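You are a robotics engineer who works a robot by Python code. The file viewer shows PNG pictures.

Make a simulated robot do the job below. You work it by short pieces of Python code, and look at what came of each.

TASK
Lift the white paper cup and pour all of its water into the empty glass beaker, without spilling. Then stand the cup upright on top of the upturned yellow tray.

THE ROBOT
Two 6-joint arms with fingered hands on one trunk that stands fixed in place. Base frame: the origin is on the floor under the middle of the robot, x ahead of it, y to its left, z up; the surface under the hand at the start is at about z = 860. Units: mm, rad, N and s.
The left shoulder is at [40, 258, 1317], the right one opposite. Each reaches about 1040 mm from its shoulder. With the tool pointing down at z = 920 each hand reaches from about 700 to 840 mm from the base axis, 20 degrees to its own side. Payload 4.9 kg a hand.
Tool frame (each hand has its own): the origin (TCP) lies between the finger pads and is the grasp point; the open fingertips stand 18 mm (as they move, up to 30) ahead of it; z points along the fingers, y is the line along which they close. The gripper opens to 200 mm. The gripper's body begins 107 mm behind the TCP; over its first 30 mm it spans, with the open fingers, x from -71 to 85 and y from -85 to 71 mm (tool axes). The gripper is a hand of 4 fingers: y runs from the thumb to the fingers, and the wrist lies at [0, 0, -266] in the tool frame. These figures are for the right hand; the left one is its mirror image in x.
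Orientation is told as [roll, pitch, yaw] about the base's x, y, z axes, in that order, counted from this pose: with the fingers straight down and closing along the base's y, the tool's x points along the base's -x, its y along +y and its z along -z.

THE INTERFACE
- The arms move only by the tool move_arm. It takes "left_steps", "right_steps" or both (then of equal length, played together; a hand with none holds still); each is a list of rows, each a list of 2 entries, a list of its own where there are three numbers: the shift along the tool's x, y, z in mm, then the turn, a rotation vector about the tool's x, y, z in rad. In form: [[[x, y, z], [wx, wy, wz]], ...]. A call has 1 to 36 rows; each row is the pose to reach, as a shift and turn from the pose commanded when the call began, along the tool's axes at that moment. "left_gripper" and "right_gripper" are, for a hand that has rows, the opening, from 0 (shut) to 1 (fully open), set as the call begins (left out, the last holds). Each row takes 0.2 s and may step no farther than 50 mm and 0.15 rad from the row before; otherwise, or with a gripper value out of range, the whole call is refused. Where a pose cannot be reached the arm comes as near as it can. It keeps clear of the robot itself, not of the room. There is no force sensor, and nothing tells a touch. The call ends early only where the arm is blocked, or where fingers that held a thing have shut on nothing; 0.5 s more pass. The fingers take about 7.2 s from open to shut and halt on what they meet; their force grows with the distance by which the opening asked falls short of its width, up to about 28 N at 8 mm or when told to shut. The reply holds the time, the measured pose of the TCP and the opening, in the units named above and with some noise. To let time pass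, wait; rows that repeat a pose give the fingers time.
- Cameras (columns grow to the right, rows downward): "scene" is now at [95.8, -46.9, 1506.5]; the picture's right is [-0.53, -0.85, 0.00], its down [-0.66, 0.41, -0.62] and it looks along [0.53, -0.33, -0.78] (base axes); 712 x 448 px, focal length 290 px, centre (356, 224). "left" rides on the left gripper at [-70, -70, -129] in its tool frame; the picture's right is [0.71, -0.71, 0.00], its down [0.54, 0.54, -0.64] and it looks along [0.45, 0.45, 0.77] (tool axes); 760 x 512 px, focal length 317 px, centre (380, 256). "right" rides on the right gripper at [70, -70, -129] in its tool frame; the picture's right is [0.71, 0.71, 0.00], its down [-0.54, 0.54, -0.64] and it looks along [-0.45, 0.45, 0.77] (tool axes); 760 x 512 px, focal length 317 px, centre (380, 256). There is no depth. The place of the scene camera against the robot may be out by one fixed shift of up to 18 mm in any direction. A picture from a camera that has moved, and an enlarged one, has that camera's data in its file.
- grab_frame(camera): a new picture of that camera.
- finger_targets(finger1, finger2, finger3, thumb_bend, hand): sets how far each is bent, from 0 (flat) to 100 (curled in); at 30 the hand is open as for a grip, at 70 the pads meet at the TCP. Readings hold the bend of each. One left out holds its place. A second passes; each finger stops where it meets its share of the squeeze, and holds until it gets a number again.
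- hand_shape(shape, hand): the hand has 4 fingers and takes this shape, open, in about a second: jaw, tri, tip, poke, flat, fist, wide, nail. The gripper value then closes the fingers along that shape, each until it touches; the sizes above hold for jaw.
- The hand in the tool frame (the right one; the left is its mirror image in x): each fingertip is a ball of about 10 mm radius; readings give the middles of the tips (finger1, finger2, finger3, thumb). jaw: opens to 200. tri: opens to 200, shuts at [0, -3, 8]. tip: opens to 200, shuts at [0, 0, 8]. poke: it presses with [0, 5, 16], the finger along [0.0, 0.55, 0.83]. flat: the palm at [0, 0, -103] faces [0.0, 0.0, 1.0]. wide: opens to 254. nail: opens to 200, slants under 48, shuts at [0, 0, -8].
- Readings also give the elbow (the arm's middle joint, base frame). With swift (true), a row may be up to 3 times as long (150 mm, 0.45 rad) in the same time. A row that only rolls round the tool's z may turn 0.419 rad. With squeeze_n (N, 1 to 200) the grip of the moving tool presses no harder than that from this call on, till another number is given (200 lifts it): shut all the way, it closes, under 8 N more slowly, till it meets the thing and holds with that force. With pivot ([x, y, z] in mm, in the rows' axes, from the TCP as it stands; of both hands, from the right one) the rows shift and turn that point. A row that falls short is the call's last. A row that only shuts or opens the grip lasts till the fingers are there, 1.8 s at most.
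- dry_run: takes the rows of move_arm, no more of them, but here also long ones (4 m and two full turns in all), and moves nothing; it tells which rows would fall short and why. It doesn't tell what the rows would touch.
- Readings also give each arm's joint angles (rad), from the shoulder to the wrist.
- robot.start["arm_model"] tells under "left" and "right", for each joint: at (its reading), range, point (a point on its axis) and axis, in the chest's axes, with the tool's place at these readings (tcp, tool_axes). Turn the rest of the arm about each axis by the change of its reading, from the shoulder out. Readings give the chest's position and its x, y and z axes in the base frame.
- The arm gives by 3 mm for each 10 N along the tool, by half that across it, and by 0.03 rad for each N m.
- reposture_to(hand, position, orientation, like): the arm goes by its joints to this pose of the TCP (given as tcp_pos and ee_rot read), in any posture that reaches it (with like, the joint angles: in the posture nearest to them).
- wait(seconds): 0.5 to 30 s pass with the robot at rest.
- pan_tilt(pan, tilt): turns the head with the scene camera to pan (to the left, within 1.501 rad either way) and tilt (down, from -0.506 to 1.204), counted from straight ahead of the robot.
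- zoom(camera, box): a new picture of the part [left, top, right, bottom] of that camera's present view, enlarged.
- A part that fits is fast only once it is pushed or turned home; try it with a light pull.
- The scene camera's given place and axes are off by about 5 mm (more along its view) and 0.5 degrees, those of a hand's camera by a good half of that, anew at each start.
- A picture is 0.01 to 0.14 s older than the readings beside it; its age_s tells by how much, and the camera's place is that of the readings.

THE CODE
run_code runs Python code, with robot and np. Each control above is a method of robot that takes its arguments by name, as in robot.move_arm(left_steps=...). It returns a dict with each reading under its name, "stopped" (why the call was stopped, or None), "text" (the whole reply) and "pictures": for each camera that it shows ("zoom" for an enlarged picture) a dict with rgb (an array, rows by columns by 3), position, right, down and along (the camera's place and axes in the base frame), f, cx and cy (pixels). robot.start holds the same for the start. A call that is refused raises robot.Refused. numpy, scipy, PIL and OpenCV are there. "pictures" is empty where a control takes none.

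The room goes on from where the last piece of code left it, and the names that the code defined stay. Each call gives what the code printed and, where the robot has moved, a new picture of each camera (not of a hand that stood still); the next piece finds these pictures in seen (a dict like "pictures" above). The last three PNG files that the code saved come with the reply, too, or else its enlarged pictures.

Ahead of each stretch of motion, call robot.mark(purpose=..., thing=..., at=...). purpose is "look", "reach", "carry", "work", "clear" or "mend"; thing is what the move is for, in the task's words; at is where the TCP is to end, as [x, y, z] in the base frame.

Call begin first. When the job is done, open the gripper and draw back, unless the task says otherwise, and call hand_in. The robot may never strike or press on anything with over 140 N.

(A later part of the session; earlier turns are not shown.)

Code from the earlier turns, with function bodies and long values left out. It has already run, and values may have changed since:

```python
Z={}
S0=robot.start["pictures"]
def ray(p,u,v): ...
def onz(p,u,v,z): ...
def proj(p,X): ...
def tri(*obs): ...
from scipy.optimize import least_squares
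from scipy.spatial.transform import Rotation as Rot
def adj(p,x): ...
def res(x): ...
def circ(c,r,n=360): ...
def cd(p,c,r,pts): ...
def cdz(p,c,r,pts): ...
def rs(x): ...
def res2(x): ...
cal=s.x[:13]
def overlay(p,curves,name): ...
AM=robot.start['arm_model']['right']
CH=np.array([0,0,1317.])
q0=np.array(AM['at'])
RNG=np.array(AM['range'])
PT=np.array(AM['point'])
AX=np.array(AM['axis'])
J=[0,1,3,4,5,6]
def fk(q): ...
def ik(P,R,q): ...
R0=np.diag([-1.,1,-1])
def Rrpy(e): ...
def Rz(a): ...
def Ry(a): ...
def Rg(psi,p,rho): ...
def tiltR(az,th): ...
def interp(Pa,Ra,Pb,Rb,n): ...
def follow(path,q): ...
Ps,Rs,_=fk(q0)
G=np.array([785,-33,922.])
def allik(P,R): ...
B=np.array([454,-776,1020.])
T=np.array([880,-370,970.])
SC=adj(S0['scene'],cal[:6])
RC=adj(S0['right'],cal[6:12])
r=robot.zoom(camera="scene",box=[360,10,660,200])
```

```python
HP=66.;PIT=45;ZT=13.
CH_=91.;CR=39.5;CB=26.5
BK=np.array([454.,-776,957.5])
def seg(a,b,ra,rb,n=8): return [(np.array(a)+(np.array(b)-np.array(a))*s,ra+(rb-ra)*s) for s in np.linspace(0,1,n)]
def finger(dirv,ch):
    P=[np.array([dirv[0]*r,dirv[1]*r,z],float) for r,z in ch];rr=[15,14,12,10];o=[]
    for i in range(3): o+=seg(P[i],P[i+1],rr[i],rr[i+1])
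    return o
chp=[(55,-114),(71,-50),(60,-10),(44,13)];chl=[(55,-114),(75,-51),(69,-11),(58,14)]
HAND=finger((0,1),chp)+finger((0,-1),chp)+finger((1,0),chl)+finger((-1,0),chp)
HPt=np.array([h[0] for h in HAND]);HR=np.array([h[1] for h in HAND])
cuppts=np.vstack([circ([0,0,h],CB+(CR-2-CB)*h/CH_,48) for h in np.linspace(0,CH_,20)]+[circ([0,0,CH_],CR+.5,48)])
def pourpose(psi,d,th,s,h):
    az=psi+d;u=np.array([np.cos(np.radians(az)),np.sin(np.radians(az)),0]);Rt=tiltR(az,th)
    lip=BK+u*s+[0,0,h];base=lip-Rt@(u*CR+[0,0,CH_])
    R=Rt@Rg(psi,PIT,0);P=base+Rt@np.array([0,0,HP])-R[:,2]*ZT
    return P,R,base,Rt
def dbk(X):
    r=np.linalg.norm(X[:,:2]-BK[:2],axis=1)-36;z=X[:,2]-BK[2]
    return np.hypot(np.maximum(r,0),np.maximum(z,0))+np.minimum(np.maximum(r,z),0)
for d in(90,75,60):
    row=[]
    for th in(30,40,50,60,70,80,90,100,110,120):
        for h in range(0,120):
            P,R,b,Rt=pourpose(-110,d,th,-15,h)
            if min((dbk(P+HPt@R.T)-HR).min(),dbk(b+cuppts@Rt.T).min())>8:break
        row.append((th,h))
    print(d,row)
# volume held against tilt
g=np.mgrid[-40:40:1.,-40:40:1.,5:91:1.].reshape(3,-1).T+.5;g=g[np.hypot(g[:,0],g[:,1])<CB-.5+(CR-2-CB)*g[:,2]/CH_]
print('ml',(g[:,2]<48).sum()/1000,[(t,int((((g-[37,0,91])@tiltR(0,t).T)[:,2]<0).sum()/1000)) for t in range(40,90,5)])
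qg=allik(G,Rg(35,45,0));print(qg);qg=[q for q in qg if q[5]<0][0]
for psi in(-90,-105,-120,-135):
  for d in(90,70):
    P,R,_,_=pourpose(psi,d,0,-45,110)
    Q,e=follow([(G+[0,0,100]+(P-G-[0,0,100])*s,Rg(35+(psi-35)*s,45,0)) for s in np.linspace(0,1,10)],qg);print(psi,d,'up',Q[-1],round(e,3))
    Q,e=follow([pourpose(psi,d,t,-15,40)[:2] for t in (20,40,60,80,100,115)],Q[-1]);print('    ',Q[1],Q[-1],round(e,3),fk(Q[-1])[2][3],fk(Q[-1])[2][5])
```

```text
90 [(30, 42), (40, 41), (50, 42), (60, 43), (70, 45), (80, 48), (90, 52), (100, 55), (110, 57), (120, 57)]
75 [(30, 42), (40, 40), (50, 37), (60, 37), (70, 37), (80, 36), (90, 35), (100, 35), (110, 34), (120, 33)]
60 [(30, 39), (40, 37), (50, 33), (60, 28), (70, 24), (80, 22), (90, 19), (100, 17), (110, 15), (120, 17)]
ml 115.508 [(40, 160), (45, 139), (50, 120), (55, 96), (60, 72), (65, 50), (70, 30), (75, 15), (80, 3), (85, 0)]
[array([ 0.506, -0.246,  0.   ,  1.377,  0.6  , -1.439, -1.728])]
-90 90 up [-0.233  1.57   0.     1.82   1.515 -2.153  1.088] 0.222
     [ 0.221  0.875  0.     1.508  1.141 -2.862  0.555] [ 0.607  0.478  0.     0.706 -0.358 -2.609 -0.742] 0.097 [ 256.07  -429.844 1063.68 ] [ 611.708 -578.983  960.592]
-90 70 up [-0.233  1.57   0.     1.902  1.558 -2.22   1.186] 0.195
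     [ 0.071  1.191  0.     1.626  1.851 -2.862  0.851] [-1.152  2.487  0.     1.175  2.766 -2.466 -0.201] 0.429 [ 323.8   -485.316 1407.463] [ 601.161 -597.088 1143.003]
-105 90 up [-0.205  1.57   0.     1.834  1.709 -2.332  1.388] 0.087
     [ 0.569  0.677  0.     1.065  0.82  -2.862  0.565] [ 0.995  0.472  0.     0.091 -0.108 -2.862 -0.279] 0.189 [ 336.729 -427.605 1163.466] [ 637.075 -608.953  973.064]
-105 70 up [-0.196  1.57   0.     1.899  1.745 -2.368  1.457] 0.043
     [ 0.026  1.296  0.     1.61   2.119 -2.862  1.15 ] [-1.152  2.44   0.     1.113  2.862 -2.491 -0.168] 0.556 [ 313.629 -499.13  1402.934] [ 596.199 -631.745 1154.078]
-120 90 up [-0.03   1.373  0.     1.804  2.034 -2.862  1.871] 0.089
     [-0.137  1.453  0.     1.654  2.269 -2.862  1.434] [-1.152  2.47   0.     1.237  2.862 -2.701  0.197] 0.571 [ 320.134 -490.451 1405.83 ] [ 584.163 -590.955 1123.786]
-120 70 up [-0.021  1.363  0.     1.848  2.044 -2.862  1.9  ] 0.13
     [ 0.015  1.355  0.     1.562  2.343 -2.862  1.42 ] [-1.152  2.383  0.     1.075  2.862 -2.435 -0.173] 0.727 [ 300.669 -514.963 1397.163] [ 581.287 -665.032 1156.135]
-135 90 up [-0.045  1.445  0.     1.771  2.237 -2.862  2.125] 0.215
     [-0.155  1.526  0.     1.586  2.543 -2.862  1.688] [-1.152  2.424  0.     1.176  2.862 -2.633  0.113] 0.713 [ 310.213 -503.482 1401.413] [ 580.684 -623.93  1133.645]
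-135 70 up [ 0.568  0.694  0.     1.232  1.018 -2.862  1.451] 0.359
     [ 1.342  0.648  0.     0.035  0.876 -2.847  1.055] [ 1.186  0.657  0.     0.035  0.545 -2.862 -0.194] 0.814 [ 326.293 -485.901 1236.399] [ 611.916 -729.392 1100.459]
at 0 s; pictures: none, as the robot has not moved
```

```python
AXn=AX/np.maximum(np.linalg.norm(AX,axis=1,keepdims=True),1e-9)
def rv(a,t):
    K=np.array([[0,-a[2],a[1]],[a[2],0,-a[0]],[-a[1],a[0],0]]);return np.eye(3)+np.sin(t)*K+(1-np.cos(t))*K@K
def sp1(a,p,q): return np.arctan2(a@np.cross(p,q),p@q-(a@p)*(a@q))
def sp4(a,p,h,d):
    k=(a@p)*(a@h);A=h@p-k;B=h@np.cross(a,p);n=np.hypot(A,B);c=(d-k)/n
    if abs(c)>1:return []
    f=np.arctan2(B,A);e=np.arccos(c);return [f+e,f-e]
wr=lambda x:(x+np.pi)%(2*np.pi)-np.pi
RT0=np.array(AM['tool_axes']).T;SH=PT[1]
def aik(P,R):
    W=P-R[:,2]*265.7-CH-SH;out=[]
    U=PT[3]-SH;F=PT[5]-PT[3]
    for t4 in sp4(AXn[3],F,U,(W@W-U@U-F@F)/2):
        q4=wr(q0[3]+t4)
        if not RNG[3,0]<q4<RNG[3,1]:continue
        R4=rv(AXn[3],t4);V=U+R4@F
        for t2 in sp4(AXn[1],V,AXn[0],AXn[0]@W):
            R2=rv(AXn[1],t2);t1=sp1(AXn[0],R2@V,W);M=(rv(AXn[0],t1)@R2@R4).T@R@RT0.T
            for t6 in sp4(AXn[5],AXn[6],AXn[4],AXn[4]@M@AXn[6]):
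                R6=rv(AXn[5],t6);t5=sp1(AXn[4],R6@AXn[6],M@AXn[6]);N=(rv(AXn[4],t5)@R6).T@M
                t7=sp1(AXn[6],AXn[4],N@AXn[4])
                out.append(wr(q0+[t1,t2,0,t4,t5,t6,t7]))
    return out
def marg(q): return min((q[J]-RNG[J,0]).min(),(RNG[J,1]-q[J]).min())
print(aik(G,Rg(35,45,0)))
def sym(P,R):
    s=[q for q in aik(P,R) if min((q-RNG[:,0])[[0,1,3,5]].min(),(RNG[:,1]-q)[[0,1,3,5]].min())>.05 and abs(q[1]-1.571)>.2 and abs(q[5])<2.6 and q[3]>.4]
    a=any(q[1]<1.57 for q in s);b=any(q[1]>1.57 for q in s)
    return 'B' if a and b else 'D' if a else 'U' if b else '.'
psis=list(range(-180,180,10))
for PIT in(10,25,45):
  for d in(30,60,90,-30,-60,-90):
    print('p',PIT,'d',d)
    for th,s_,h in((0,-45,110),(30,-25,50),(50,-15,35),(80,-15,30),(110,-15,30)):
        print('  %3d'%th,''.join(('|' if ps%90==0 else '')+sym(*pourpose(ps,d,th,s_,h)[:2]) for ps in psis))
```

```text
[array([-1.18 , -2.895,  0.   ,  1.377,  1.963,  0.445, -0.861]), array([-1.18 , -2.895,  0.   ,  1.377, -0.954, -0.445,  2.507]), array([ 0.505, -0.246,  0.   ,  1.377,  2.916,  1.44 ,  0.587]), array([ 0.505, -0.246,  0.   ,  1.377,  0.6  , -1.44 , -1.728])]
p 10 d 30
    0 |........D|B........|.........|.........
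   30 |.......UU|U........|.........|.........
   50 |.....UUUU|U........|......B..|.........
   80 |......UUU|UUUU.....|.........|..BD.....
  110 |.........|....UUUUU|B........|.......B.
p 10 d 60
    0 |.......UU|U........|.........|.........
   30 |.......UU|U........|.........|.........
   50 |.......UU|UB.......|.....D...|.........
   80 |........U|UUU......|.........|.........
  110 |.........|..UUBB...|.........|D........
p 10 d 90
    0 |......UUU|.........|..D......|.........
   30 |........B|B........|.........|.........
   50 |........D|BB.......|...D.....|.........
   80 |........D|DBB......|...D.....|.........
  110 |.......DD|DDB......|....D....|.........
p 10 d -30
    0 |.....DDDD|DBB......|.........|.........
   30 |....D.DBB|B........|.........|.........
   50 |....UUBBB|.........|.........|.........
   80 |UBBB.....|.........|..BU.....|.......UU
  110 |.........|.....B...|.........|...UUUBB.
p 10 d -60
    0 |......DDD|DBB......|.....D...|.........
   30 |....DDDDB|BB.......|.........|.........
   50 |...DDDBBB|B........|....D....|.........
   80 |.DDBBBB..|.........|.........|.........
  110 |.BBBBB...|.........|D........|.........
p 10 d -90
    0 |......DDD|DBBB.....|.........|.........
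   30 |.....DDDD|DBB......|.........|.........
   50 |.....DDDD|DBB......|....D....|.........
   80 |....DDDDD|DBB......|...D.....|.........
  110 |....DDDDD|DBB......|...D.....|.........
p 25 d 30
    0 |........U|U........|.........|.........
   30 |.....UUUU|B........|.........|.........
   50 |.....UUUU|UB.......|........B|.........
   80 |.........|UUUUUUU..|.........|.....BBD.
  110 |.........|.......UU|UUB......|........D
p 25 d 60
    0 |......UUU|.........|.........|.........
   30 |......UUU|U........|.....D...|.........
   50 |.......UU|UU.......|.......D.|.........
   80 |.........|.UUUB....|.........|B........
  110 |.........|....UBBB.|.........|.........
p 25 d 90
    0 |....UUUU.|.........|.........|.........
   30 |.......UU|U........|....D....|.........
   50 |.........|UBB......|.....D...|.........
   80 |.........|DDBB.....|.....D...|.........
  110 |........D|DDDDD....|....DD...|.........
p 25 d -30
    0 |.......DD|BB.......|.........|.........
   30 |....UUUBB|.........|.....D...|.........
   50 |DUUBBBB..|.........|....B....|........D
   80 |B........|........B|U........|...UUUBBB
  110 |.........|...B.....|.........|..UUUBB..
p 25 d -60
    0 |.....DDDD|BBB......|.........|.........
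   30 |...DDBBBB|B........|.........|.........
   50 |.DDBBBBB.|.........|.........|.........
   80 |DBBBBB...|.........|.D.......|........D
  110 |DBBB.....|.......D.|.........|........D
p 25 d -90
    0 |.....DDDB|BBB......|.........|.........
   30 |....DDDBB|BB.......|.........|.........
   50 |...DDDDBB|B........|...D.....|.........
   80 |...DDDDDB|B........|..D......|.........
  110 |...DDDDDD|DB.......|.D.......|.........
p 45 d 30
    0 |.....UUUU|.........|....B....|.........
   30 |...UUUUUU|B........|.......BB|.........
   50 |.....UUUU|UUUU.....|.........|...BBBDD.
   80 |D........|.....UUUU|UB.......|........B
  110 |.........|.........|.UBBB....|........D
p 45 d 60
    0 |...UUUUU.|.........|.........|.........
   30 |.....UUUU|U........|.......B.|.........
   50 |........U|UUUU.....|.........|.D.......
   80 |.........|...UUUBB.|.........|...D.....
  110 |.........|.....DDDB|B........|...D.....
p 45 d 90
    0 |..UUUUU..|.........|...B.....|.........
   30 |......UUU|U........|......D..|.........
   50 |.........|UUBB.....|.......D.|.........
   80 |.........|..DDBB...|.......D.|.........
  110 |.........|.DDDDDDD.|......DD.|.........
p 45 d -30
    0 |.......UU|UB.......|.........|.........
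   30 |DBBBBBBB.|.........|.....BU..|.........
   50 |BBB......|.........|..UUU....|....UBBBB
   80 |.........|....B....|.........|.UUUBBB..
  110 |.........|.D.......|.........|...BBBB..
p 45 d -60
    0 |.....DUUB|BB.......|.........|.........
   30 |.DDBBBBB.|.........|.....U...|.........
   50 |BBBBB....|.........|..U......|.......DD
   80 |BBB......|.......B.|.........|.......DB
  110 |DBB......|.....D...|.........|.....DDDD
p 45 d -90
    0 |.....DBBB|BBB......|........U|.........
   30 |..DDBBBBB|.........|.........|.........
   50 |DDDDBBBB.|.........|..D......|.........
   80 |DDDDDBBB.|.........|D........|.........
  110 |.DDDDDDDD|.......DD|.........|.........
at 0 s; pictures: none, as the robot has not moved
```

```python
def bq(P,R,up=False,sg=-1):
    s=[q for q in aik(P,R) if (q[1]>1.571)==up and -0.8<q[1] and np.sign(q[5])==sg]
    return s[0] if s else None
np.set_printoptions(precision=2,suppress=True,linewidth=200)
for PIT in(35,45):
  for psi in(20,25,30,35,45): print('pick',PIT,psi,bq(G,Rg(psi,PIT,0)))
  for d in(-90,-70):
    print('p',PIT,'d',d)
    for th,s_,h in((0,-45,110),(30,-25,50),(50,-15,35),(80,-15,30),(110,-15,30)):
      for psi in(-90,-105,-120,-135,-150,-165):
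        q=bq(*pourpose(psi,d,th,s_,h)[:2])
        if q is not None: print('  ',th,psi,q[J],fk(q)[2][3].round(),fk(q)[2][5].round())
```

```text
pick 35 20 [ 0.34 -0.35  0.    1.49  0.28 -1.09 -1.66]
pick 35 25 [ 0.36 -0.31  0.    1.48  0.42 -1.13 -1.74]
pick 35 30 [ 0.38 -0.26  0.    1.46  0.55 -1.18 -1.82]
pick 35 35 [ 0.41 -0.22  0.    1.43  0.68 -1.23 -1.89]
pick 35 45 [ 0.48 -0.15  0.    1.35  0.91 -1.33 -2.02]
p 35 d -90
   0 -90 [ 0.34  0.81  1.59  0.62 -2.23  0.51] [ 157. -529. 1086.] [ 538. -548. 1203.]
   0 -105 [ 0.56  0.68  1.32  0.46 -2.34  0.62] [ 221. -494. 1089.] [ 595. -577. 1203.]
   0 -120 [ 0.78  0.62  0.98  0.34 -2.38  0.77] [ 277. -475. 1125.] [ 641. -621. 1202.]
   0 -135 [ 1.14  0.59  0.42  0.1  -2.27  0.93] [ 335. -465. 1216.] [ 675. -674. 1202.]
   30 -90 [-0.15  1.21  1.81  0.66 -1.74  1.14] [  53. -607. 1180.] [ 446. -548. 1144.]
   30 -105 [ 0.16  0.88  1.63  0.5  -2.01  1.1 ] [ 110. -546. 1087.] [ 505. -553. 1144.]
   30 -120 [ 0.38  0.73  1.39  0.38 -2.18  1.19] [ 175. -506. 1071.] [ 561. -574. 1144.]
   30 -135 [ 0.6   0.65  1.1   0.29 -2.29  1.35] [ 235. -483. 1089.] [ 610. -609. 1144.]
   30 -150 [ 0.86  0.61  0.71  0.19 -2.33  1.53] [ 293. -471. 1141.] [ 648. -655. 1144.]
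   50 -105 [-0.09  1.03  1.77  0.41 -1.83  1.51] [  55. -578. 1122.] [ 452. -539. 1110.]
   50 -120 [ 0.17  0.79  1.57  0.27 -2.04  1.5 ] [ 118. -523. 1064.] [ 514. -547. 1110.]
   50 -135 [ 0.4   0.67  1.32  0.18 -2.2   1.61] [ 183. -489. 1059.] [ 571. -570. 1110.]
   50 -150 [ 0.62  0.6   1.    0.13 -2.33  1.8 ] [ 246. -470. 1087.] [ 620. -607. 1110.]
   50 -165 [ 0.95  0.57  0.49  0.03 -2.34  2.01] [ 315. -459. 1161.] [ 658. -656. 1110.]
   80 -105 [-0.29  1.06  1.81  0.04 -1.72  2.1 ] [  19. -583. 1131.] [ 406. -527. 1050.]
   80 -120 [ 0.    0.78  1.65 -0.09 -1.88  1.97] [  73. -521. 1052.] [ 472. -523. 1050.]
   80 -135 [ 0.24  0.64  1.41 -0.17 -2.05  2.02] [ 142. -480. 1033.] [ 537. -536. 1050.]
   80 -150 [ 0.47  0.56  1.11 -0.19 -2.23  2.17] [ 212. -457. 1050.] [ 596. -566. 1050.]
   80 -165 [ 0.76  0.52  0.67 -0.18 -2.38  2.42] [ 287. -444. 1105.] [ 646. -610. 1050.]
   110 -90 [-0.59  1.17  1.8  -0.37 -1.64  2.9 ] [ -13. -602. 1177.] [ 329. -548.  979.]
   110 -105 [-0.28  0.86  1.71 -0.46 -1.68  2.6 ] [   5. -540. 1073.] [ 392. -523.  979.]
   110 -120 [-0.03  0.67  1.55 -0.53 -1.82  2.5 ] [  64. -490. 1023.] [ 460. -516.  979.]
   110 -135 [ 0.2   0.56  1.31 -0.55 -2.01  2.53] [ 135. -456. 1013.] [ 527. -526.  979.]
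   110 -150 [ 0.45  0.5   0.99 -0.52 -2.23  2.69] [ 212. -436. 1036.] [ 589. -553.  979.]
   110 -165 [ 0.83  0.47  0.39 -0.44 -2.43  3.02] [ 309. -426. 1116.] [ 642. -596.  979.]
p 35 d -70
   0 -90 [ 0.32  0.78  1.66  0.65 -2.33  0.57] [ 155. -520. 1075.] [ 533. -519. 1203.]
   0 -105 [ 0.55  0.64  1.37  0.49 -2.43  0.68] [ 224. -482. 1079.] [ 597. -548. 1203.]
   0 -120 [ 0.78  0.58  1.01  0.36 -2.46  0.83] [ 284. -462. 1119.] [ 651. -593. 1202.]
   0 -135 [ 1.17  0.55  0.38  0.1  -2.29  0.97] [ 346. -452. 1222.] [ 692. -650. 1202.]
   30 -105 [ 0.14  0.99  1.69  0.82 -2.06  1.16] [ 101. -571. 1119.] [ 494. -557. 1183.]
   30 -120 [ 0.37  0.8   1.47  0.67 -2.26  1.26] [ 166. -525. 1086.] [ 550. -575. 1183.]
   30 -135 [ 0.58  0.69  1.21  0.56 -2.37  1.4 ] [ 225. -497. 1095.] [ 598. -607. 1183.]
   30 -150 [ 0.81  0.64  0.87  0.44 -2.4   1.56] [ 279. -481. 1134.] [ 637. -650. 1183.]
   50 -120 [ 0.05  1.07  1.72  0.78 -1.98  1.63] [  81. -585. 1138.] [ 479. -563. 1169.]
   50 -135 [ 0.3   0.84  1.52  0.64 -2.22  1.71] [ 144. -536. 1088.] [ 533. -576. 1169.]
   50 -150 [ 0.5   0.72  1.27  0.54 -2.37  1.85] [ 204. -505. 1088.] [ 582. -604. 1169.]
   50 -165 [ 0.72  0.66  0.97  0.47 -2.46  2.03] [ 258. -487. 1117.] [ 622. -643. 1169.]
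   80 -135 [-0.07  1.06  1.78  0.5  -1.96  2.25] [  60. -583. 1131.] [ 456. -540. 1127.]
   80 -150 [ 0.2   0.8   1.58  0.36 -2.17  2.24] [ 123. -527. 1070.] [ 517. -549. 1127.]
   80 -165 [ 0.42  0.68  1.32  0.27 -2.34  2.36] [ 188. -492. 1065.] [ 574. -573. 1127.]
   110 -135 [-0.28  1.03  1.83  0.07 -1.86  2.78] [  19. -579. 1124.] [ 407. -517. 1052.]
   110 -150 [ 0.01  0.76  1.65 -0.08 -2.01  2.65] [  76. -514. 1046.] [ 475. -514. 1052.]
   110 -165 [ 0.25  0.62  1.41 -0.16 -2.19  2.71] [ 148. -474. 1030.] [ 543. -529. 1052.]
pick 45 20 [ 0.45 -0.35  0.    1.43  0.27 -1.34 -1.51]
pick 45 25 [ 0.46 -0.32  0.    1.42  0.38 -1.37 -1.58]
pick 45 30 [ 0.48 -0.28  0.    1.4   0.49 -1.4  -1.66]
pick 45 35 [ 0.51 -0.25  0.    1.38  0.6  -1.44 -1.73]
pick 45 45 [ 0.56 -0.18  0.    1.3   0.8  -1.51 -1.86]
p 45 d -90
   0 -90 [ 0.4   0.88  1.55  0.9  -2.3   0.55] [ 162. -546. 1111.] [ 538. -579. 1240.]
   0 -105 [ 0.6   0.75  1.3   0.75 -2.42  0.68] [ 221. -513. 1111.] [ 587. -608. 1240.]
   0 -120 [ 0.8   0.69  1.    0.6  -2.45  0.82] [ 271. -495. 1140.] [ 626. -648. 1240.]
   0 -135 [ 1.08  0.65  0.58  0.39 -2.37  0.94] [ 317. -484. 1205.] [ 653. -696. 1240.]
   30 -105 [ 0.05  1.1   1.69  0.81 -1.89  1.15] [  81. -591. 1151.] [ 479. -579. 1176.]
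   30 -120 [ 0.29  0.88  1.5   0.68 -2.14  1.23] [ 140. -545. 1099.] [ 529. -592. 1176.]
   30 -135 [ 0.49  0.76  1.27  0.57 -2.3   1.37] [ 197. -515. 1095.] [ 574. -618. 1176.]
   30 -150 [ 0.7   0.7   0.99  0.49 -2.39  1.54] [ 249. -497. 1118.] [ 611. -654. 1176.]
   30 -165 [ 0.95  0.66  0.6   0.36 -2.39  1.71] [ 299. -487. 1173.] [ 637. -699. 1176.]
   50 -120 [ 0.01  1.01  1.7   0.55 -1.93  1.58] [  75. -575. 1120.] [ 473. -560. 1134.]
   50 -135 [ 0.25  0.81  1.5   0.42 -2.15  1.64] [ 136. -528. 1076.] [ 529. -572. 1134.]
   50 -150 [ 0.46  0.7   1.25  0.35 -2.31  1.78] [ 197. -498. 1076.] [ 579. -598. 1134.]
   50 -165 [ 0.68  0.64  0.94  0.3  -2.43  1.97] [ 254. -481. 1105.] [ 621. -637. 1134.]
   80 -120 [-0.2   0.99  1.77  0.07 -1.78  2.08] [  31. -571. 1111.] [ 425. -532. 1056.]
   80 -135 [ 0.06  0.76  1.59 -0.05 -1.95  2.01] [  90. -515. 1049.] [ 489. -532. 1056.]
   80 -150 [ 0.29  0.63  1.35 -0.12 -2.13  2.09] [ 158. -479. 1038.] [ 551. -550. 1056.]
   80 -165 [ 0.53  0.57  1.03 -0.13 -2.31  2.26] [ 227. -458. 1061.] [ 606. -582. 1056.]
   110 -90 [-0.81  1.39  1.77 -0.38 -1.69 -3.09] [  14. -625. 1246.] [ 294. -579.  966.]
   110 -105 [-0.44  1.    1.73 -0.51 -1.6   2.73] [ -17. -572. 1120.] [ 350. -544.  966.]
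   110 -120 [-0.18  0.77  1.62 -0.56 -1.71  2.53] [  23. -517. 1047.] [ 414. -525.  966.]
   110 -135 [ 0.05  0.62  1.44 -0.6  -1.87  2.49] [  87. -475. 1015.] [ 480. -523.  966.]
   110 -150 [ 0.28  0.53  1.19 -0.6  -2.07  2.56] [ 159. -448. 1017.] [ 545. -539.  966.]
   110 -165 [ 0.54  0.49  0.82 -0.53 -2.3   2.75] [ 238. -432. 1051.] [ 603. -570.  966.]
p 45 d -70
   0 -90 [ 0.37  0.86  1.62  0.96 -2.41  0.65] [ 159. -541. 1102.] [ 533. -550. 1240.]
   0 -105 [ 0.58  0.72  1.36  0.79 -2.53  0.77] [ 223. -503. 1100.] [ 589. -578. 1240.]
   0 -120 [ 0.8   0.65  1.04  0.64 -2.54  0.9 ] [ 277. -483. 1133.] [ 636. -620. 1240.]
   0 -135 [ 1.09  0.61  0.58  0.39 -2.41  1.  ] [ 327. -471. 1205.] [ 670. -672. 1240.]
   30 -105 [-0.02  1.28  1.72  1.1  -1.79  1.19] [  71. -615. 1209.] [ 469. -589. 1210.]
   30 -120 [ 0.28  0.97  1.55  0.95 -2.14  1.28] [ 129. -566. 1123.] [ 517. -599. 1210.]
   30 -135 [ 0.48  0.83  1.35  0.83 -2.32  1.43] [ 185. -533. 1108.] [ 561. -622. 1210.]
   30 -150 [ 0.67  0.75  1.1   0.73 -2.42  1.59] [ 235. -512. 1122.] [ 597. -655. 1210.]
   30 -165 [ 0.88  0.7   0.79  0.6  -2.43  1.75] [ 280. -499. 1160.] [ 624. -696. 1210.]
   50 -135 [ 0.11  1.07  1.65  0.87 -2.02  1.76] [  92. -586. 1143.] [ 489. -588. 1185.]
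   50 -150 [ 0.34  0.87  1.46  0.76 -2.26  1.88] [ 150. -544. 1102.] [ 536. -603. 1185.]
   50 -165 [ 0.53  0.77  1.23  0.68 -2.42  2.04] [ 204. -517. 1102.] [ 578. -630. 1185.]
   80 -150 [-0.01  0.99  1.72  0.46 -2.01  2.31] [  71. -570. 1112.] [ 469. -547. 1123.]
   80 -165 [ 0.24  0.78  1.52  0.33 -2.22  2.35] [ 134. -521. 1067.] [ 528. -559. 1123.]
   110 -135 [-0.49  1.22  1.86  0.02 -1.77  2.98] [   8. -608. 1188.] [ 366. -531. 1029.]
   110 -150 [-0.15  0.85  1.73 -0.15 -1.87  2.7 ] [  36. -539. 1069.] [ 433. -516. 1029.]
   110 -165 [ 0.1   0.67  1.53 -0.25 -2.04  2.67] [ 103. -488. 1028.] [ 501. -520. 1029.]
at 0 s; pictures: none, as the robot has not moved
```

```python
PIT=45;PSI=28
CUP=np.array([785.5,-32.5,860.])
Rgr=Rg(PSI,PIT,0);Pgr=CUP+[0,0,HP]-Rgr[:,2]*ZT
Ppre=Pgr-Rgr[:,2]*130
qpre=bq(Ppre,Rgr);print(Ppre,qpre,bq(Pgr,Rgr))
def rpy(R): return Rot.from_matrix(R@R0.T).as_euler('xyz')
for s_ in np.linspace(0,1,11):
    P,R,pts=fk(q0+(qpre-q0)*s_);u=(Ppre-Ps)/np.linalg.norm(Ppre-Ps)
    print(P.round(),R[:,2],pts[3].round(),np.linalg.norm(P-Ps-u*np.clip((P-Ps)@u,0,np.linalg.norm(Ppre-Ps))).round())
def rows(path,P0,R0_):
    return [[(R0_.T@(P-P0)).tolist(),Rot.from_matrix(R0_.T@R).as_rotvec().tolist()] for P,R in path]
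print(robot.dry_run(right_steps=rows(interp(Ps,Rs,Ppre,Rgr,14),Ps,Rs))['text'])
```

```text
[ 696.22  -79.97 1027.12] [ 0.36 -0.32  0.    1.88  0.63 -1.87 -1.45] [ 0.46 -0.3   0.    1.46  0.46 -1.44 -1.61]
[ 468. -534. 1268.] [ 0.  0. -1.] [  70. -554. 1544.] 0.0
[ 541. -484. 1231.] [ 0.29  0.33 -0.9 ] [  66. -602. 1463.] 42.0
[ 611. -435. 1241.] [ 0.55  0.58 -0.6 ] [  68. -627. 1373.] 93.0
[ 670. -416. 1279.] [ 0.75  0.63 -0.2 ] [  77. -629. 1280.] 158.0
[ 713. -435. 1309.] [0.87 0.46 0.15] [  93. -607. 1190.] 213.0
[ 744. -473. 1299.] [0.94 0.16 0.31] [ 113. -562. 1110.] 243.0
[ 765. -492. 1239.] [ 0.97 -0.13  0.22] [ 135. -498. 1045.] 251.0
[ 777. -460. 1150.] [ 0.96 -0.27 -0.04] [ 158. -418.  999.] 244.0
[ 773. -366. 1066.] [ 0.91 -0.2  -0.36] [ 177. -328.  976.] 206.0
[ 747. -228. 1020.] [ 0.8   0.04 -0.6 ] [ 191. -233.  975.] 124.0
[ 696.  -80. 1027.] [ 0.62  0.33 -0.71] [ 197. -140.  998.] 0.0
right hand would fall short: row 6, 7, 8, 9, 10, 11, 12, 13, 14 (row 6: joint 2 at its end (1 is at the shoulder); short by 42.0 mm and 0.087 rad; no clear posture reaches the last pose from here; it does with the tool turned by [0.035, 0.227, 0.14] rad about the base axes)
right fingertips at the last pose, as now bent (base frame): [[633.0, -113.0, 944.0], [650.0, 19.0, 1021.0], [769.0, -41.0, 1098.0], [753.0, -174.0, 1021.0]]
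at 0 s; pictures: scene
```

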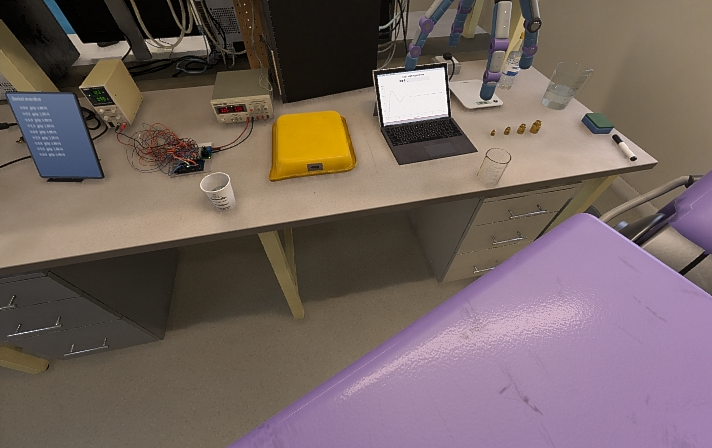

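```python
def dev(qa,qb):
    Pa=fk(qa)[0];Pb=fk(qb)[0];L=np.linalg.norm(Pb-Pa);u=(Pb-Pa)/L;o=[];zz=[]
    for s_ in np.linspace(0,1,21):
        P=fk(qa+(qb-qa)*s_)[0];o.append(np.linalg.norm(P-Pa-u*np.clip((P-Pa)@u,0,L)));zz.append(P[2])
    return round(max(o)),round(min(Pa[2],Pb[2])-min(zz))
Rt=Rot.from_rotvec([0.035,0.227,0.14]).as_matrix()@Rgr
for sg in(-1,1):
    q=bq(Ppre,Rt,sg=sg);print(q,dev(q0,q))
for psi in(28,36,44,52):
  for back in(0,130):
    R=Rg(psi,45,0);P=CUP+[0,0,HP]-R[:,2]*(ZT+back);q=bq(P,R)
    t=robot.dry_run(right_steps=rows(interp(Ps,Rs,P,R,3),Ps,Rs))['text']
    print(psi,back,q,dev(q0,q),t.split('\n')[0][-150:])
```

```text
[ 0.55 -0.18  0.    1.7   1.06 -2.22 -1.17] (304, 20)
[ 0.55 -0.18  0.    1.7   2.63  2.22  0.39] (281, 52)
28 0 [ 0.46 -0.3   0.    1.46  0.46 -1.44 -1.61] (296, 8) 37.0 mm and 0.052 rad; no clear posture reaches the last pose from here; it does with the tool turned by [0.035, 0.227, 0.14] rad about the base axes)
28 130 [ 0.36 -0.32  0.    1.88  0.63 -1.87 -1.45] (251, 10) 79.0 mm and 0.384 rad; no clear posture reaches the last pose from here; it does with the tool turned by [0.035, 0.227, 0.14] rad about the base axes)
36 0 [ 0.5  -0.24  0.    1.42  0.64 -1.5  -1.72] (313, 10) 26.0 mm and 0.035 rad; no clear posture reaches the last pose from here; it does with the tool turned by [-0.157, 0.209, 0.0] rad about the base axes)
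36 130 [ 0.42 -0.18  0.    1.82  0.87 -1.92 -1.47] (268, 9)  short: row 2, 3 (row 2: joint 2 at its end (1 is at the shoulder); short by 162.0 mm and 0.401 rad; another posture of the arm reaches the last pose)
44 0 [ 0.55 -0.18  0.    1.36  0.8  -1.56 -1.82] (331, 12) hort: row 1, 2, 3 (row 1: joint 2 at its end (1 is at the shoulder); short by 20.0 mm and 0.035 rad; another posture of the arm reaches the last pose)
44 130 [ 0.48 -0.07  0.    1.74  1.08 -1.95 -1.54] (287, 10)  short: row 2, 3 (row 2: joint 2 at its end (1 is at the shoulder); short by 146.0 mm and 0.384 rad; another posture of the arm reaches the last pose)
52 0 [ 0.6  -0.14  0.    1.28  0.95 -1.62 -1.93] (353, 15) hort: row 1, 2, 3 (row 1: joint 2 at its end (1 is at the shoulder); short by 12.0 mm and 0.017 rad; another posture of the arm reaches the last pose)
52 130 [ 0.55  0.01  0.    1.63  1.25 -1.98 -1.63] (308, 11)  short: row 2, 3 (row 2: joint 2 at its end (1 is at the shoulder); short by 134.0 mm and 0.384 rad; another posture of the arm reaches the last pose)
at 0 s; pictures: scene
```

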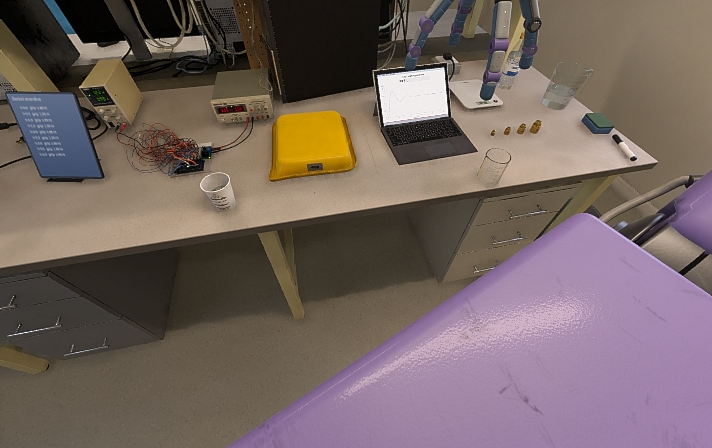

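```python
PSI=46
Rgr=Rg(PSI,PIT,0);Pgr=CUP+[0,0,HP]-Rgr[:,2]*ZT
Ppre=Pgr-Rgr[:,2]*190;qpre=bq(Ppre,Rgr);print(Ppre,qpre,dev(q0,qpre))
robot.mark(purpose="reach",thing="white paper cup",at=Ppre.tolist())
try:
    r=robot.reposture_to(hand="right",position=Ppre.tolist(),orientation=rpy(Rgr).tolist(),like=qpre.tolist());print(r['text'])
except robot.Refused as e: print('refused',e)
```

```text
[ 685.79 -135.76 1069.54] [ 0.5   0.04  0.    1.84  1.3  -2.11 -1.39] (284, 8)
refused it found no way there; nothing moved
at 0 s; pictures: scene
```

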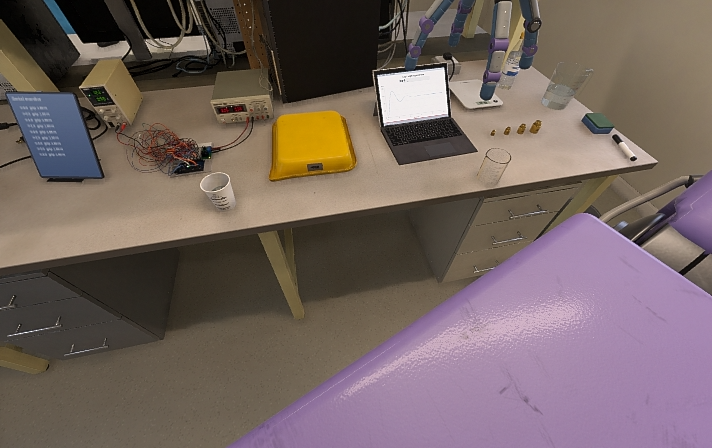

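```python
cands=[]
for x in(600,650,700,740):
 for y in(-450,-380,-310,-240,-180):
  for z in(1090,1150):
   for psi in(0,20,35,46):
    for p in(35,45,60):
        P=np.array([x,y,z*1.]);R=Rg(psi,p,0);q=bq(P,R)
        if q is None or marg(q)<.15:continue
        dv=dev(q0,q)
        if dv[0]<185 and dv[1]<25:
            L=np.linalg.norm(P-Ps)+np.linalg.norm(P-Ppre);A=Rot.from_matrix(R@Rs.T).magnitude()+Rot.from_matrix(R@Rgr.T).magnitude()
            cands.append((round(L+150*A+dv[0]*.5),x,y,z,psi,p,dv,q))
cands.sort(key=lambda c:c[0]);print(np.linalg.norm(Ps-Ppre))
for c in cands[:15]:print(c)
```

```text
494.69556369905746
at 0 s; pictures: none, as the robot has not moved
```

```python
cands=[]
for x in(550,620,690,760):
 for y in(-600,-520,-450,-380,-300,-220):
  for z in(1080,1150,1220):
   for psi in(-30,-10,10,30,46):
    for p in(25,45,60):
        P=np.array([x,y,z*1.]);R=Rg(psi,p,0);q=bq(P,R)
        if q is None or marg(q)<.15:continue
        dv=dev(q0,q)
        L=np.linalg.norm(P-Ps)+np.linalg.norm(P-Ppre);A=Rot.from_matrix(R@Rs.T).magnitude()+Rot.from_matrix(R@Rgr.T).magnitude()
        cands.append((round(L+150*A+dv[0]*.5),x,y,z,psi,p,dv,q))
cands.sort(key=lambda c:c[6][0])
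for c in cands[:20]:print(c)
```

```text
(887, 620, -220, 1080, 10, 25, (162, 0), array([-0.01,  0.03,  0.  ,  2.33,  0.59, -1.42, -1.28]))
(888, 620, -300, 1220, 30, 25, (164, 0), array([ 0.05,  1.55,  0.  ,  2.21,  1.51, -0.58, -1.18]))
(929, 620, -300, 1080, -10, 25, (169, 0), array([-0.01,  0.  ,  0.  ,  2.33,  0.24, -1.42, -1.03]))
(901, 620, -300, 1080, 10, 25, (169, 0), array([-0.07,  0.69,  0.  ,  2.3 ,  0.75, -1.14, -0.91]))
(874, 620, -300, 1150, 30, 25, (172, 0), array([-0.06,  1.36,  0.  ,  2.2 ,  1.36, -0.6 , -1.23]))
(995, 620, -450, 1080, -10, 25, (173, 0), array([-0.3 ,  1.46,  0.  ,  2.24,  0.42, -1.  ,  0.1 ]))
(956, 690, -300, 1080, -10, 25, (173, 0), array([ 0.16,  0.  ,  0.  ,  2.13,  0.22, -1.38, -1.04]))
(903, 690, -220, 1080, 10, 25, (175, 0), array([ 0.16,  0.02,  0.  ,  2.13,  0.58, -1.38, -1.31]))
(889, 620, -300, 1150, 10, 25, (178, 0), array([ 0.07,  0.81,  0.  ,  2.35,  0.91, -1.3 , -0.76]))
(895, 620, -300, 1080, 30, 25, (181, 0), array([-0.11,  1.1 ,  0.  ,  2.15,  1.3 , -0.68, -1.4 ]))
(931, 550, -220, 1080, 46, 25, (183, 0), array([-0.2 ,  1.19,  0.  ,  2.26,  1.61, -0.63, -1.74]))
(1065, 760, -300, 1080, -30, 25, (183, 0), array([ 0.38, -0.25,  0.  ,  1.8 , -0.37, -1.32, -0.78]))
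(887, 620, -220, 1080, 30, 25, (185, 0), array([ 0.02,  0.55,  0.  ,  2.23,  1.14, -1.19, -1.38]))
(1023, 760, -300, 1080, -10, 25, (186, 0), array([ 0.32,  0.  ,  0.  ,  1.91,  0.19, -1.31, -1.05]))
(934, 690, -300, 1080, 10, 25, (187, 0), array([ 0.14,  0.44,  0.  ,  2.11,  0.78, -1.24, -1.14]))
(965, 620, -380, 1080, -10, 25, (188, 0), array([-0.06,  0.66,  0.  ,  2.31,  0.49, -1.34, -0.56]))
(951, 690, -300, 1150, -10, 25, (188, 0), array([ 0.3 ,  0.  ,  0.  ,  2.18,  0.32, -1.61, -0.98]))
(1043, 690, -380, 1080, -30, 25, (191, 0), array([ 0.23,  0.01,  0.  ,  2.04, -0.07, -1.47, -0.73]))
(917, 690, -220, 1150, 10, 25, (191, 0), array([ 0.3 ,  0.02,  0.  ,  2.18,  0.66, -1.61, -1.19]))
(1001, 690, -380, 1080, -10, 25, (192, 0), array([ 0.14,  0.42,  0.  ,  2.11,  0.46, -1.34, -0.81]))
at 0 s; pictures: none, as the robot has not moved
```

```python
P1=np.array([640,-205,1085.]);R1=Rg(14,26,0);q1=bq(P1,R1);print(q1,dev(q0,q1))
for s_ in np.linspace(0,1,9):
    P,R,pts=fk(q0+(q1-q0)*s_);print(P.round(),R[:,2])
robot.mark(purpose="reach",thing="white paper cup",at=P1.tolist())
try:
    r=robot.reposture_to(hand="right",position=P1.tolist(),orientation=rpy(R1).tolist(),like=q1.tolist());print(r['text'])
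except robot.Refused as e: print('refused',e)
```

```text
[ 0.07  0.03  0.    2.27  0.68 -1.47 -1.31] (172, 0)
[ 468. -534. 1268.] [ 0.  0. -1.]
[ 534. -449. 1210.] [ 0.26  0.4  -0.88]
[ 593. -366. 1218.] [ 0.49  0.69 -0.53]
[ 641. -329. 1262.] [ 0.69  0.72 -0.1 ]
[ 676. -342. 1290.] [0.84 0.5  0.22]
[ 697. -371. 1267.] [0.95 0.18 0.26]
[ 701. -366. 1199.] [ 1.   -0.02  0.07]
[ 682. -306. 1125.] [ 0.97  0.01 -0.22]
[ 640. -205. 1085.] [ 0.87  0.22 -0.44]
refused it found no way there; nothing moved
at 0 s; pictures: scene
```

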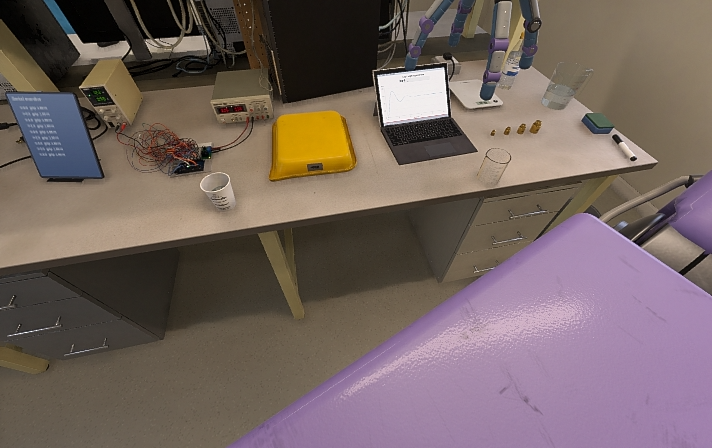

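```python
for P,psi,p in[(P1,14,26),(Ppre,46,45),(np.array([690,-300,1100.]),10,30),(np.array([620,-300,1150.]),10,25),(np.array([700,-380,1150.]),0,45),(np.array([700,-300,1150.]),25,45)]:
    R=Rg(psi,p,0);q=bq(P,R)
    t=robot.dry_run(right_steps=rows(interp(Ps,Rs,P,R,12),Ps,Rs))['text']
    print(P,psi,p,q,dev(q0,q),bq(P,R,up=True,sg=1),'\n   ',t.split('\n')[0])
```

```text
[ 640. -205. 1085.] 14 26 [ 0.07  0.03  0.    2.27  0.68 -1.47 -1.31] (172, 0) [-0.68  3.11  0.    2.27  2.56  1.08 -1.83] 
    right hand would fall short: row 8, 9, 10, 11, 12 (row 8: joint 6 at its end (1 is at the shoulder); short by 11.0 mm and 0.035 rad; another posture of the arm reaches the last pose)
[ 685.79 -135.76 1069.54] 46 45 [ 0.5   0.04  0.    1.84  1.3  -2.11 -1.39] (284, 8) [-0.73  3.1   0.    1.84  1.43  0.61 -0.86] 
    right hand would fall short: row 6, 7, 8, 9, 10, 11, 12 (row 6: joint 2 at its end (1 is at the shoulder); short by 10.0 mm and 0.017 rad; another posture of the arm reaches the last pose)
[ 690. -300. 1100.] 10 30 [ 0.24  0.42  0.    2.11  0.88 -1.47 -1.06] (211, 0) [-0.63  2.72  0.    2.11  2.64  0.68 -1.99] 
    right hand would fall short: row 9, 10, 11, 12 (row 9: joint 6 at its end (1 is at the shoulder); short by 5.0 mm and 0.017 rad; another posture of the arm reaches the last pose)
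[ 620. -300. 1150.] 10 25 [ 0.07  0.81  0.    2.35  0.91 -1.3  -0.76] (178, 0) [-0.39  2.33  0.    2.35  2.83  0.74 -2.55] 
    right hand would fall short: row 11, 12 (row 11: joint 6 at its end (1 is at the shoulder); short by 14.0 mm and 0.052 rad; another posture of the arm reaches the last pose)
[ 700. -380. 1150.] 0 45 [ 0.54  0.49  0.    1.95  1.17 -2.05 -0.71] (288, 0) [-0.46  2.65  0.    1.95 -2.12  0.2   3.12] 
    right hand would fall short: row 11, 12 (row 11: joint 2 at its end (1 is at the shoulder); short by 18.0 mm and 0.052 rad; another posture of the arm reaches the last pose)
[ 700. -300. 1150.] 25 45 [ 0.58  0.45  0.    1.89  1.43 -2.04 -1.04] (298, 0) [-0.5   2.69  0.    1.89  0.82  0.2  -0.09] 
    right hand would fall short: row 10, 11, 12 (row 10: joint 2 at its end (1 is at the shoulder); short by 11.0 mm and 0.035 rad; another posture of the arm reaches the last pose)
at 0 s; pictures: scene
```

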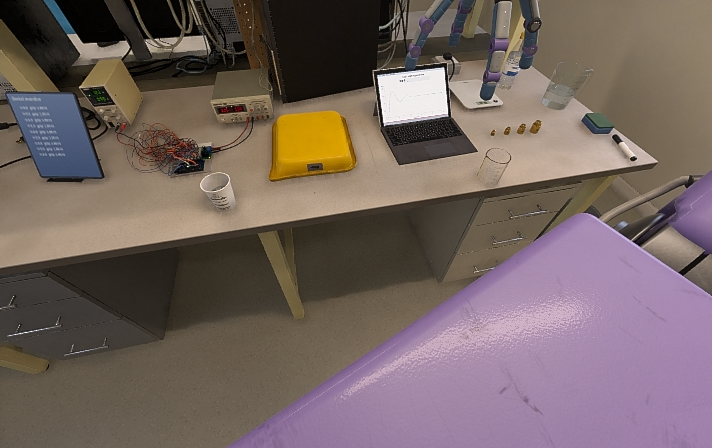

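```python
def fk(q):
    R=np.eye(3);t=np.zeros(3);pts={}
    for j in J:
        pts[j]=R@PT[j]+t+CH
        Rj=rv(AXn[j],q[j]-q0[j]);t=t+R@(PT[j]-Rj@PT[j]);R=R@Rj
    return R@np.array(AM['tcp'])+t+CH,R@RT0,pts
from scipy.optimize import minimize
def stats(qb):
    F=[fk(q0+(qb-q0)*s_) for s_ in np.linspace(0,1,13)]
    Pp=np.array([f[0] for f in F]);lin=Pp[0]+np.linspace(0,1,13)[:,None]*(Pp[-1]-Pp[0])
    dv=np.linalg.norm(Pp-lin,axis=1).max()
    L=np.linalg.norm(np.diff(Pp,axis=0),axis=1).sum()+np.linalg.norm(Pp[-1]-Ppre)
    ang=lambda A,B:np.arccos(np.clip((np.trace(A@B.T)-1)/2,-1,1))
    A=sum(ang(F[i][1],F[i+1][1]) for i in range(12))+ang(F[-1][1],Rgr)
    return dv,L,A,Pp[:,2].min()
rng=np.random.default_rng(0);sol=[]
for q6b in[(-2,-.35),(.5,2.2)]:
  for lim in(140,100):
    bnds=[(-.6,.9),(.1,1.3),(1.2,2.35),(-2.5,2.5),q6b,(-2.6,2.6)]
    def cost(x):
        q=np.zeros(7);q[J]=x;dv,L,A,zm=stats(q);return L+150*A+10*max(0,dv-lim)+10*max(0,1070-zm)
    best=min((minimize(cost,[rng.uniform(*b) for b in bnds],bounds=bnds,method='SLSQP',options=dict(maxiter=60)) for i in range(4)),key=lambda s:s.fun)
    q=np.zeros(7);q[J]=best.x;P,R,_=fk(q);sol.append(q);print(q,np.array(stats(q)),P,R[:,2],rpy(R))
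```

```text
[-0.46  1.3   0.    2.31 -0.45 -0.35  0.38] [ 124.78  563.23    2.95 1088.46] [ 578.41 -279.78 1088.46] [ 0.91  0.39 -0.15] [ 0.94 -1.31 -0.54]
[-0.4   1.3   0.    1.89 -1.24 -0.35  1.25] [ 101.91  671.72    2.83 1070.  ] [ 660.55 -488.27 1070.51] [ 0.99  0.15 -0.05] [ 1.31 -1.38 -1.17]
[ 0.45  1.3   0.    1.91 -2.02  1.87  0.95] [  45.21  519.79    1.53 1207.2 ] [ 548.16 -410.41 1214.49] [ 0.38  0.41 -0.83] [ 0.23 -0.55  0.4 ]
[ 0.45  1.3   0.    1.91 -2.02  1.87  0.95] [  45.2   519.79    1.53 1207.2 ] [ 548.15 -410.41 1214.49] [ 0.38  0.41 -0.83] [ 0.23 -0.55  0.4 ]
at 0 s; pictures: none, as the robot has not moved
```

```python
bnds=[(-.6,.9),(.1,1.0),(1.2,2.25),(-2.5,2.5),(-2,-.5),(-2.6,2.6)];lim=135
best=min((minimize(cost,[rng.uniform(*b) for b in bnds],bounds=bnds,method='SLSQP',options=dict(maxiter=60)) for i in range(4)),key=lambda s:s.fun)
qa=np.zeros(7);qa[J]=best.x
for q in[qa,sol[0],sol[1]]:
    P1,R1,_=fk(q);print(q,np.array(stats(q)),P1,R1[:,2])
    robot.mark(purpose="reach",thing="white paper cup",at=P1.tolist())
    try:
        r=robot.reposture_to(hand="right",position=P1.tolist(),orientation=rpy(R1).tolist(),like=q.tolist());print(r['text']);break
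    except robot.Refused as e: print('refused',e)
```

```text
[-0.18  0.8   0.    2.25  0.59 -0.5  -0.9 ] [ 135.    636.53    3.7  1120.82] [ 627.44 -276.77 1120.82] [ 0.94  0.33 -0.11]
time: 6.8
left_tcp_pos: [443.0, 405.5, 1199.2]
left_ee_rot: [-0.001, -0.001, 0.001]
left_opening: 200.2
left_shape: jaw
left_bend: [30.0, 30.0, 30.0, 30.0]
left_fingertips: [[-109.9, -0.1, 7.6], [-0.3, 110.1, 7.6], [110.2, -0.3, 8.6], [-0.4, -110.2, 8.1]]
left_joint angles: [-0.024, 2.395, 0.0, 2.054, -1.222, 1.421, -1.63]
left_elbow: [81.0, 516.2, 1590.8]
right_tcp_pos: [628.1, -276.7, 1119.3]
right_ee_rot: [1.055, -1.353, -0.726]
right_opening: 199.9
right_shape: jaw
right_bend: [30.0, 30.0, 30.0, 30.0]
right_fingertips: [[108.7, 0.3, 8.2], [-1.0, 109.0, 8.3], [-109.1, -0.1, 8.0], [0.8, -110.1, 8.3]]
right_joint angles: [-0.742, 2.347, 0.0, 2.25, 1.993, 1.234, -2.112]
right_elbow: [240.1, -522.6, 1488.4]
chest position: [-0.0, -0.8, 1315.8]
chest axes: [[1.0, 0.0, 0.0], [0.0, 1.0, 0.0001], [0.0, -0.0001, 1.0]]
head pan, tilt: [-0.555, 0.897]
at 7 s; pictures: scene, right
```

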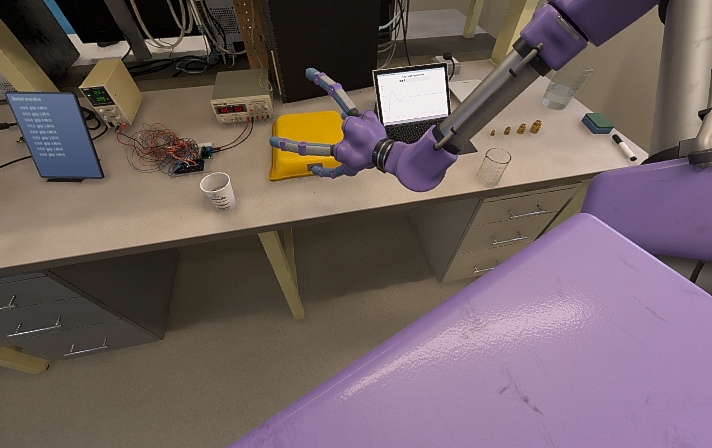

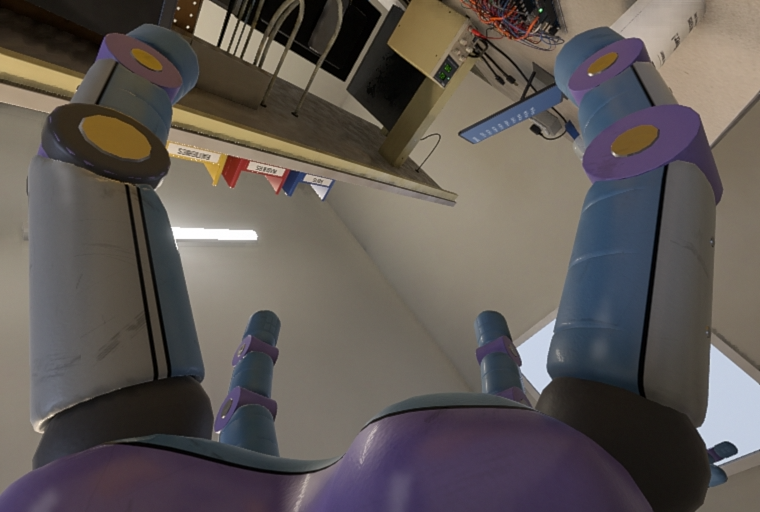

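```python
qc=np.array(r['right_joint angles']);Pc=np.array(r['right_tcp_pos']);Rc=Rrpy(r['right_ee_rot'])
print(fk(qc)[0],np.array(stats(qc)))
for q in aik(P1,R1):print(q,marg(q).round(2))
def dev2(qa,qb):
    F=[fk(qa+(qb-qa)*s_) for s_ in np.linspace(0,1,21)]
    Pp=np.array([f[0] for f in F]);lin=Pp[0]+np.linspace(0,1,21)[:,None]*(Pp[-1]-Pp[0])
    return round(np.linalg.norm(Pp-lin,axis=1).max()),round(min(Pp[0,2],Pp[-1,2])-Pp[:,2].min())
print(qpre,dev2(qc,qpre))
for s_ in np.linspace(0,1,9):
    q=qc+(qpre-qc)*s_;P,R,pts=fk(q);print(q,P.round(),R[:,2],pts[5].round())
path=[fk(qc+(qpre-qc)*s_)[:2] for s_ in np.linspace(0,1,31)[1:]]
d=robot.dry_run(right_steps=rows(path,P1,R1));print(d['text'],d.keys())
```

```text
[ 627.27 -276.61 1120.1 ] [ 268.42  886.8     4.76 1120.1 ]
[-0.74  2.34  0.    2.25  2.    1.23 -2.11] 0.22
[-0.74  2.34  0.    2.25 -0.47 -1.23  1.7 ] 0.22
[-0.18  0.8   0.    2.25 -2.81  0.5   1.98] 0.06
[-0.18  0.8   0.    2.25  0.59 -0.5  -0.9 ] 0.26
[ 0.5   0.04  0.    1.84  1.3  -2.11 -1.39] (121, 20)
[-0.74  2.35  0.    2.25  1.99  1.23 -2.11] [ 627. -277. 1120.] [ 0.94  0.33 -0.11] [ 378. -364. 1149.]
[-0.59  2.06  0.    2.2   1.91  0.82 -2.02] [ 634. -294. 1144.] [ 0.9   0.41 -0.12] [ 394. -405. 1175.]
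[-0.43  1.77  0.    2.15  1.82  0.4  -1.93] [ 635. -313. 1150.] [ 0.87  0.47 -0.15] [ 404. -438. 1189.]
[-0.28  1.48  0.    2.1   1.73 -0.02 -1.84] [ 636. -325. 1137.] [ 0.84  0.5  -0.21] [ 413. -459. 1192.]
[-0.12  1.2   0.    2.05  1.65 -0.44 -1.75] [ 642. -325. 1111.] [ 0.8   0.52 -0.29] [ 429. -463. 1188.]
[ 0.03  0.91  0.    2.    1.56 -0.85 -1.66] [ 653. -305. 1080.] [ 0.75  0.53 -0.39] [ 453. -447. 1183.]
[ 0.19  0.62  0.    1.94  1.47 -1.27 -1.57] [ 668. -265. 1056.] [ 0.68  0.54 -0.49] [ 487. -408. 1187.]
[ 0.34  0.33  0.    1.89  1.39 -1.69 -1.48] [ 681. -205. 1050.] [ 0.59  0.54 -0.6 ] [ 524. -349. 1210.]
[ 0.5   0.04  0.    1.84  1.3  -2.11 -1.39] [ 686. -136. 1070.] [ 0.49  0.51 -0.71] [ 555. -271. 1257.]
every row is in reach
right fingertips at the last pose, as now bent (base frame): [[636.0, -187.0, 987.0], [611.0, -56.0, 1064.0], [743.0, -76.0, 1141.0], [769.0, -208.0, 1064.0]] dict_keys(['stopped', 'text', 'every row is in reach', 'right fingertips at the last pose, as now bent (base frame)', 'pictures'])
at 7 s; pictures: scene
```

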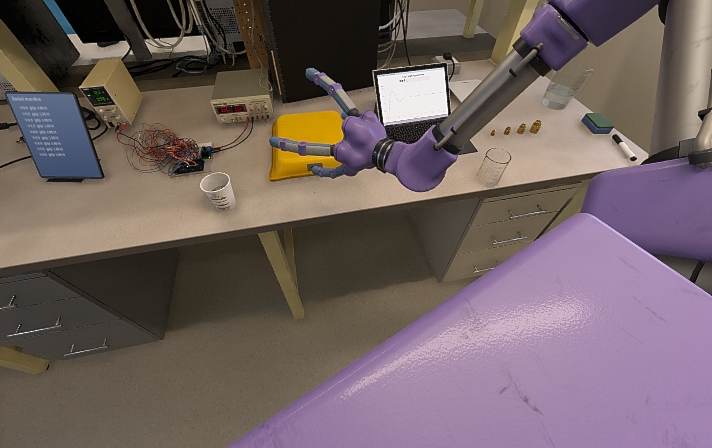

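```python
V1=seen['right']
robot.mark(purpose="reach",thing="white paper cup",at=Ppre.tolist())
def show(r):
    print({k:r[k] for k in r if k.startswith('right') or k in('time','stopped')})
try:
    r=robot.reposture_to(hand="right",position=Ppre.tolist(),orientation=rpy(Rgr).tolist(),like=qpre.tolist());show(r)
except robot.Refused as e: print('refused',e)
```

```text
refused it found no way there; nothing moved
at 7 s; pictures: scene
```

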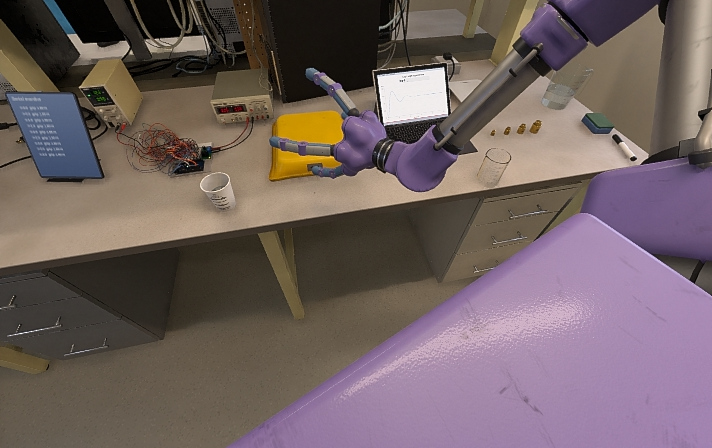

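```python
def jpath(qa,qb,n): return [fk(qa+(qb-qa)*s_)[:2] for s_ in np.linspace(0,1,n+1)[1:]]
for n in(12,16,20,24,28,30,32):
    path=jpath(qc,qpre,n)+interp(Ppre,Rgr,Pgr,Rgr,4)
    print(n,robot.dry_run(right_steps=rows(path,P1,R1))['text'].split('\n')[0])
print(robot.dry_run(right_steps=rows(interp(P1,R1,Ppre,Rgr,12),P1,R1))['text'].split('\n')[0])
```

```text
12 every row is in reach
16 right hand would fall short: row 13, 14, 15, 16, 17, 18, 19, 20 (row 13: joint 2 at its end (1 is at the shoulder); short by 22.0 mm and 0.052 rad; another posture of the arm reaches the last pose)
20 right hand would fall short: row 16, 17, 18, 19, 20, 21, 22, 23, 24 (row 16: joint 2 at its end (1 is at the shoulder); short by 14.0 mm and 0.035 rad; another posture of the arm reaches the last pose)
24 every row is in reach
28 every row is in reach
30 every row is in reach
32 every row is in reach
right hand would fall short: row 4, 5, 6, 7, 8, 9, 10, 11, 12 (row 4: joint 2 at its end (1 is at the shoulder); short by 5.0 mm and 0.017 rad; another posture of the arm reaches the last pose)
at 7 s; pictures: scene
```

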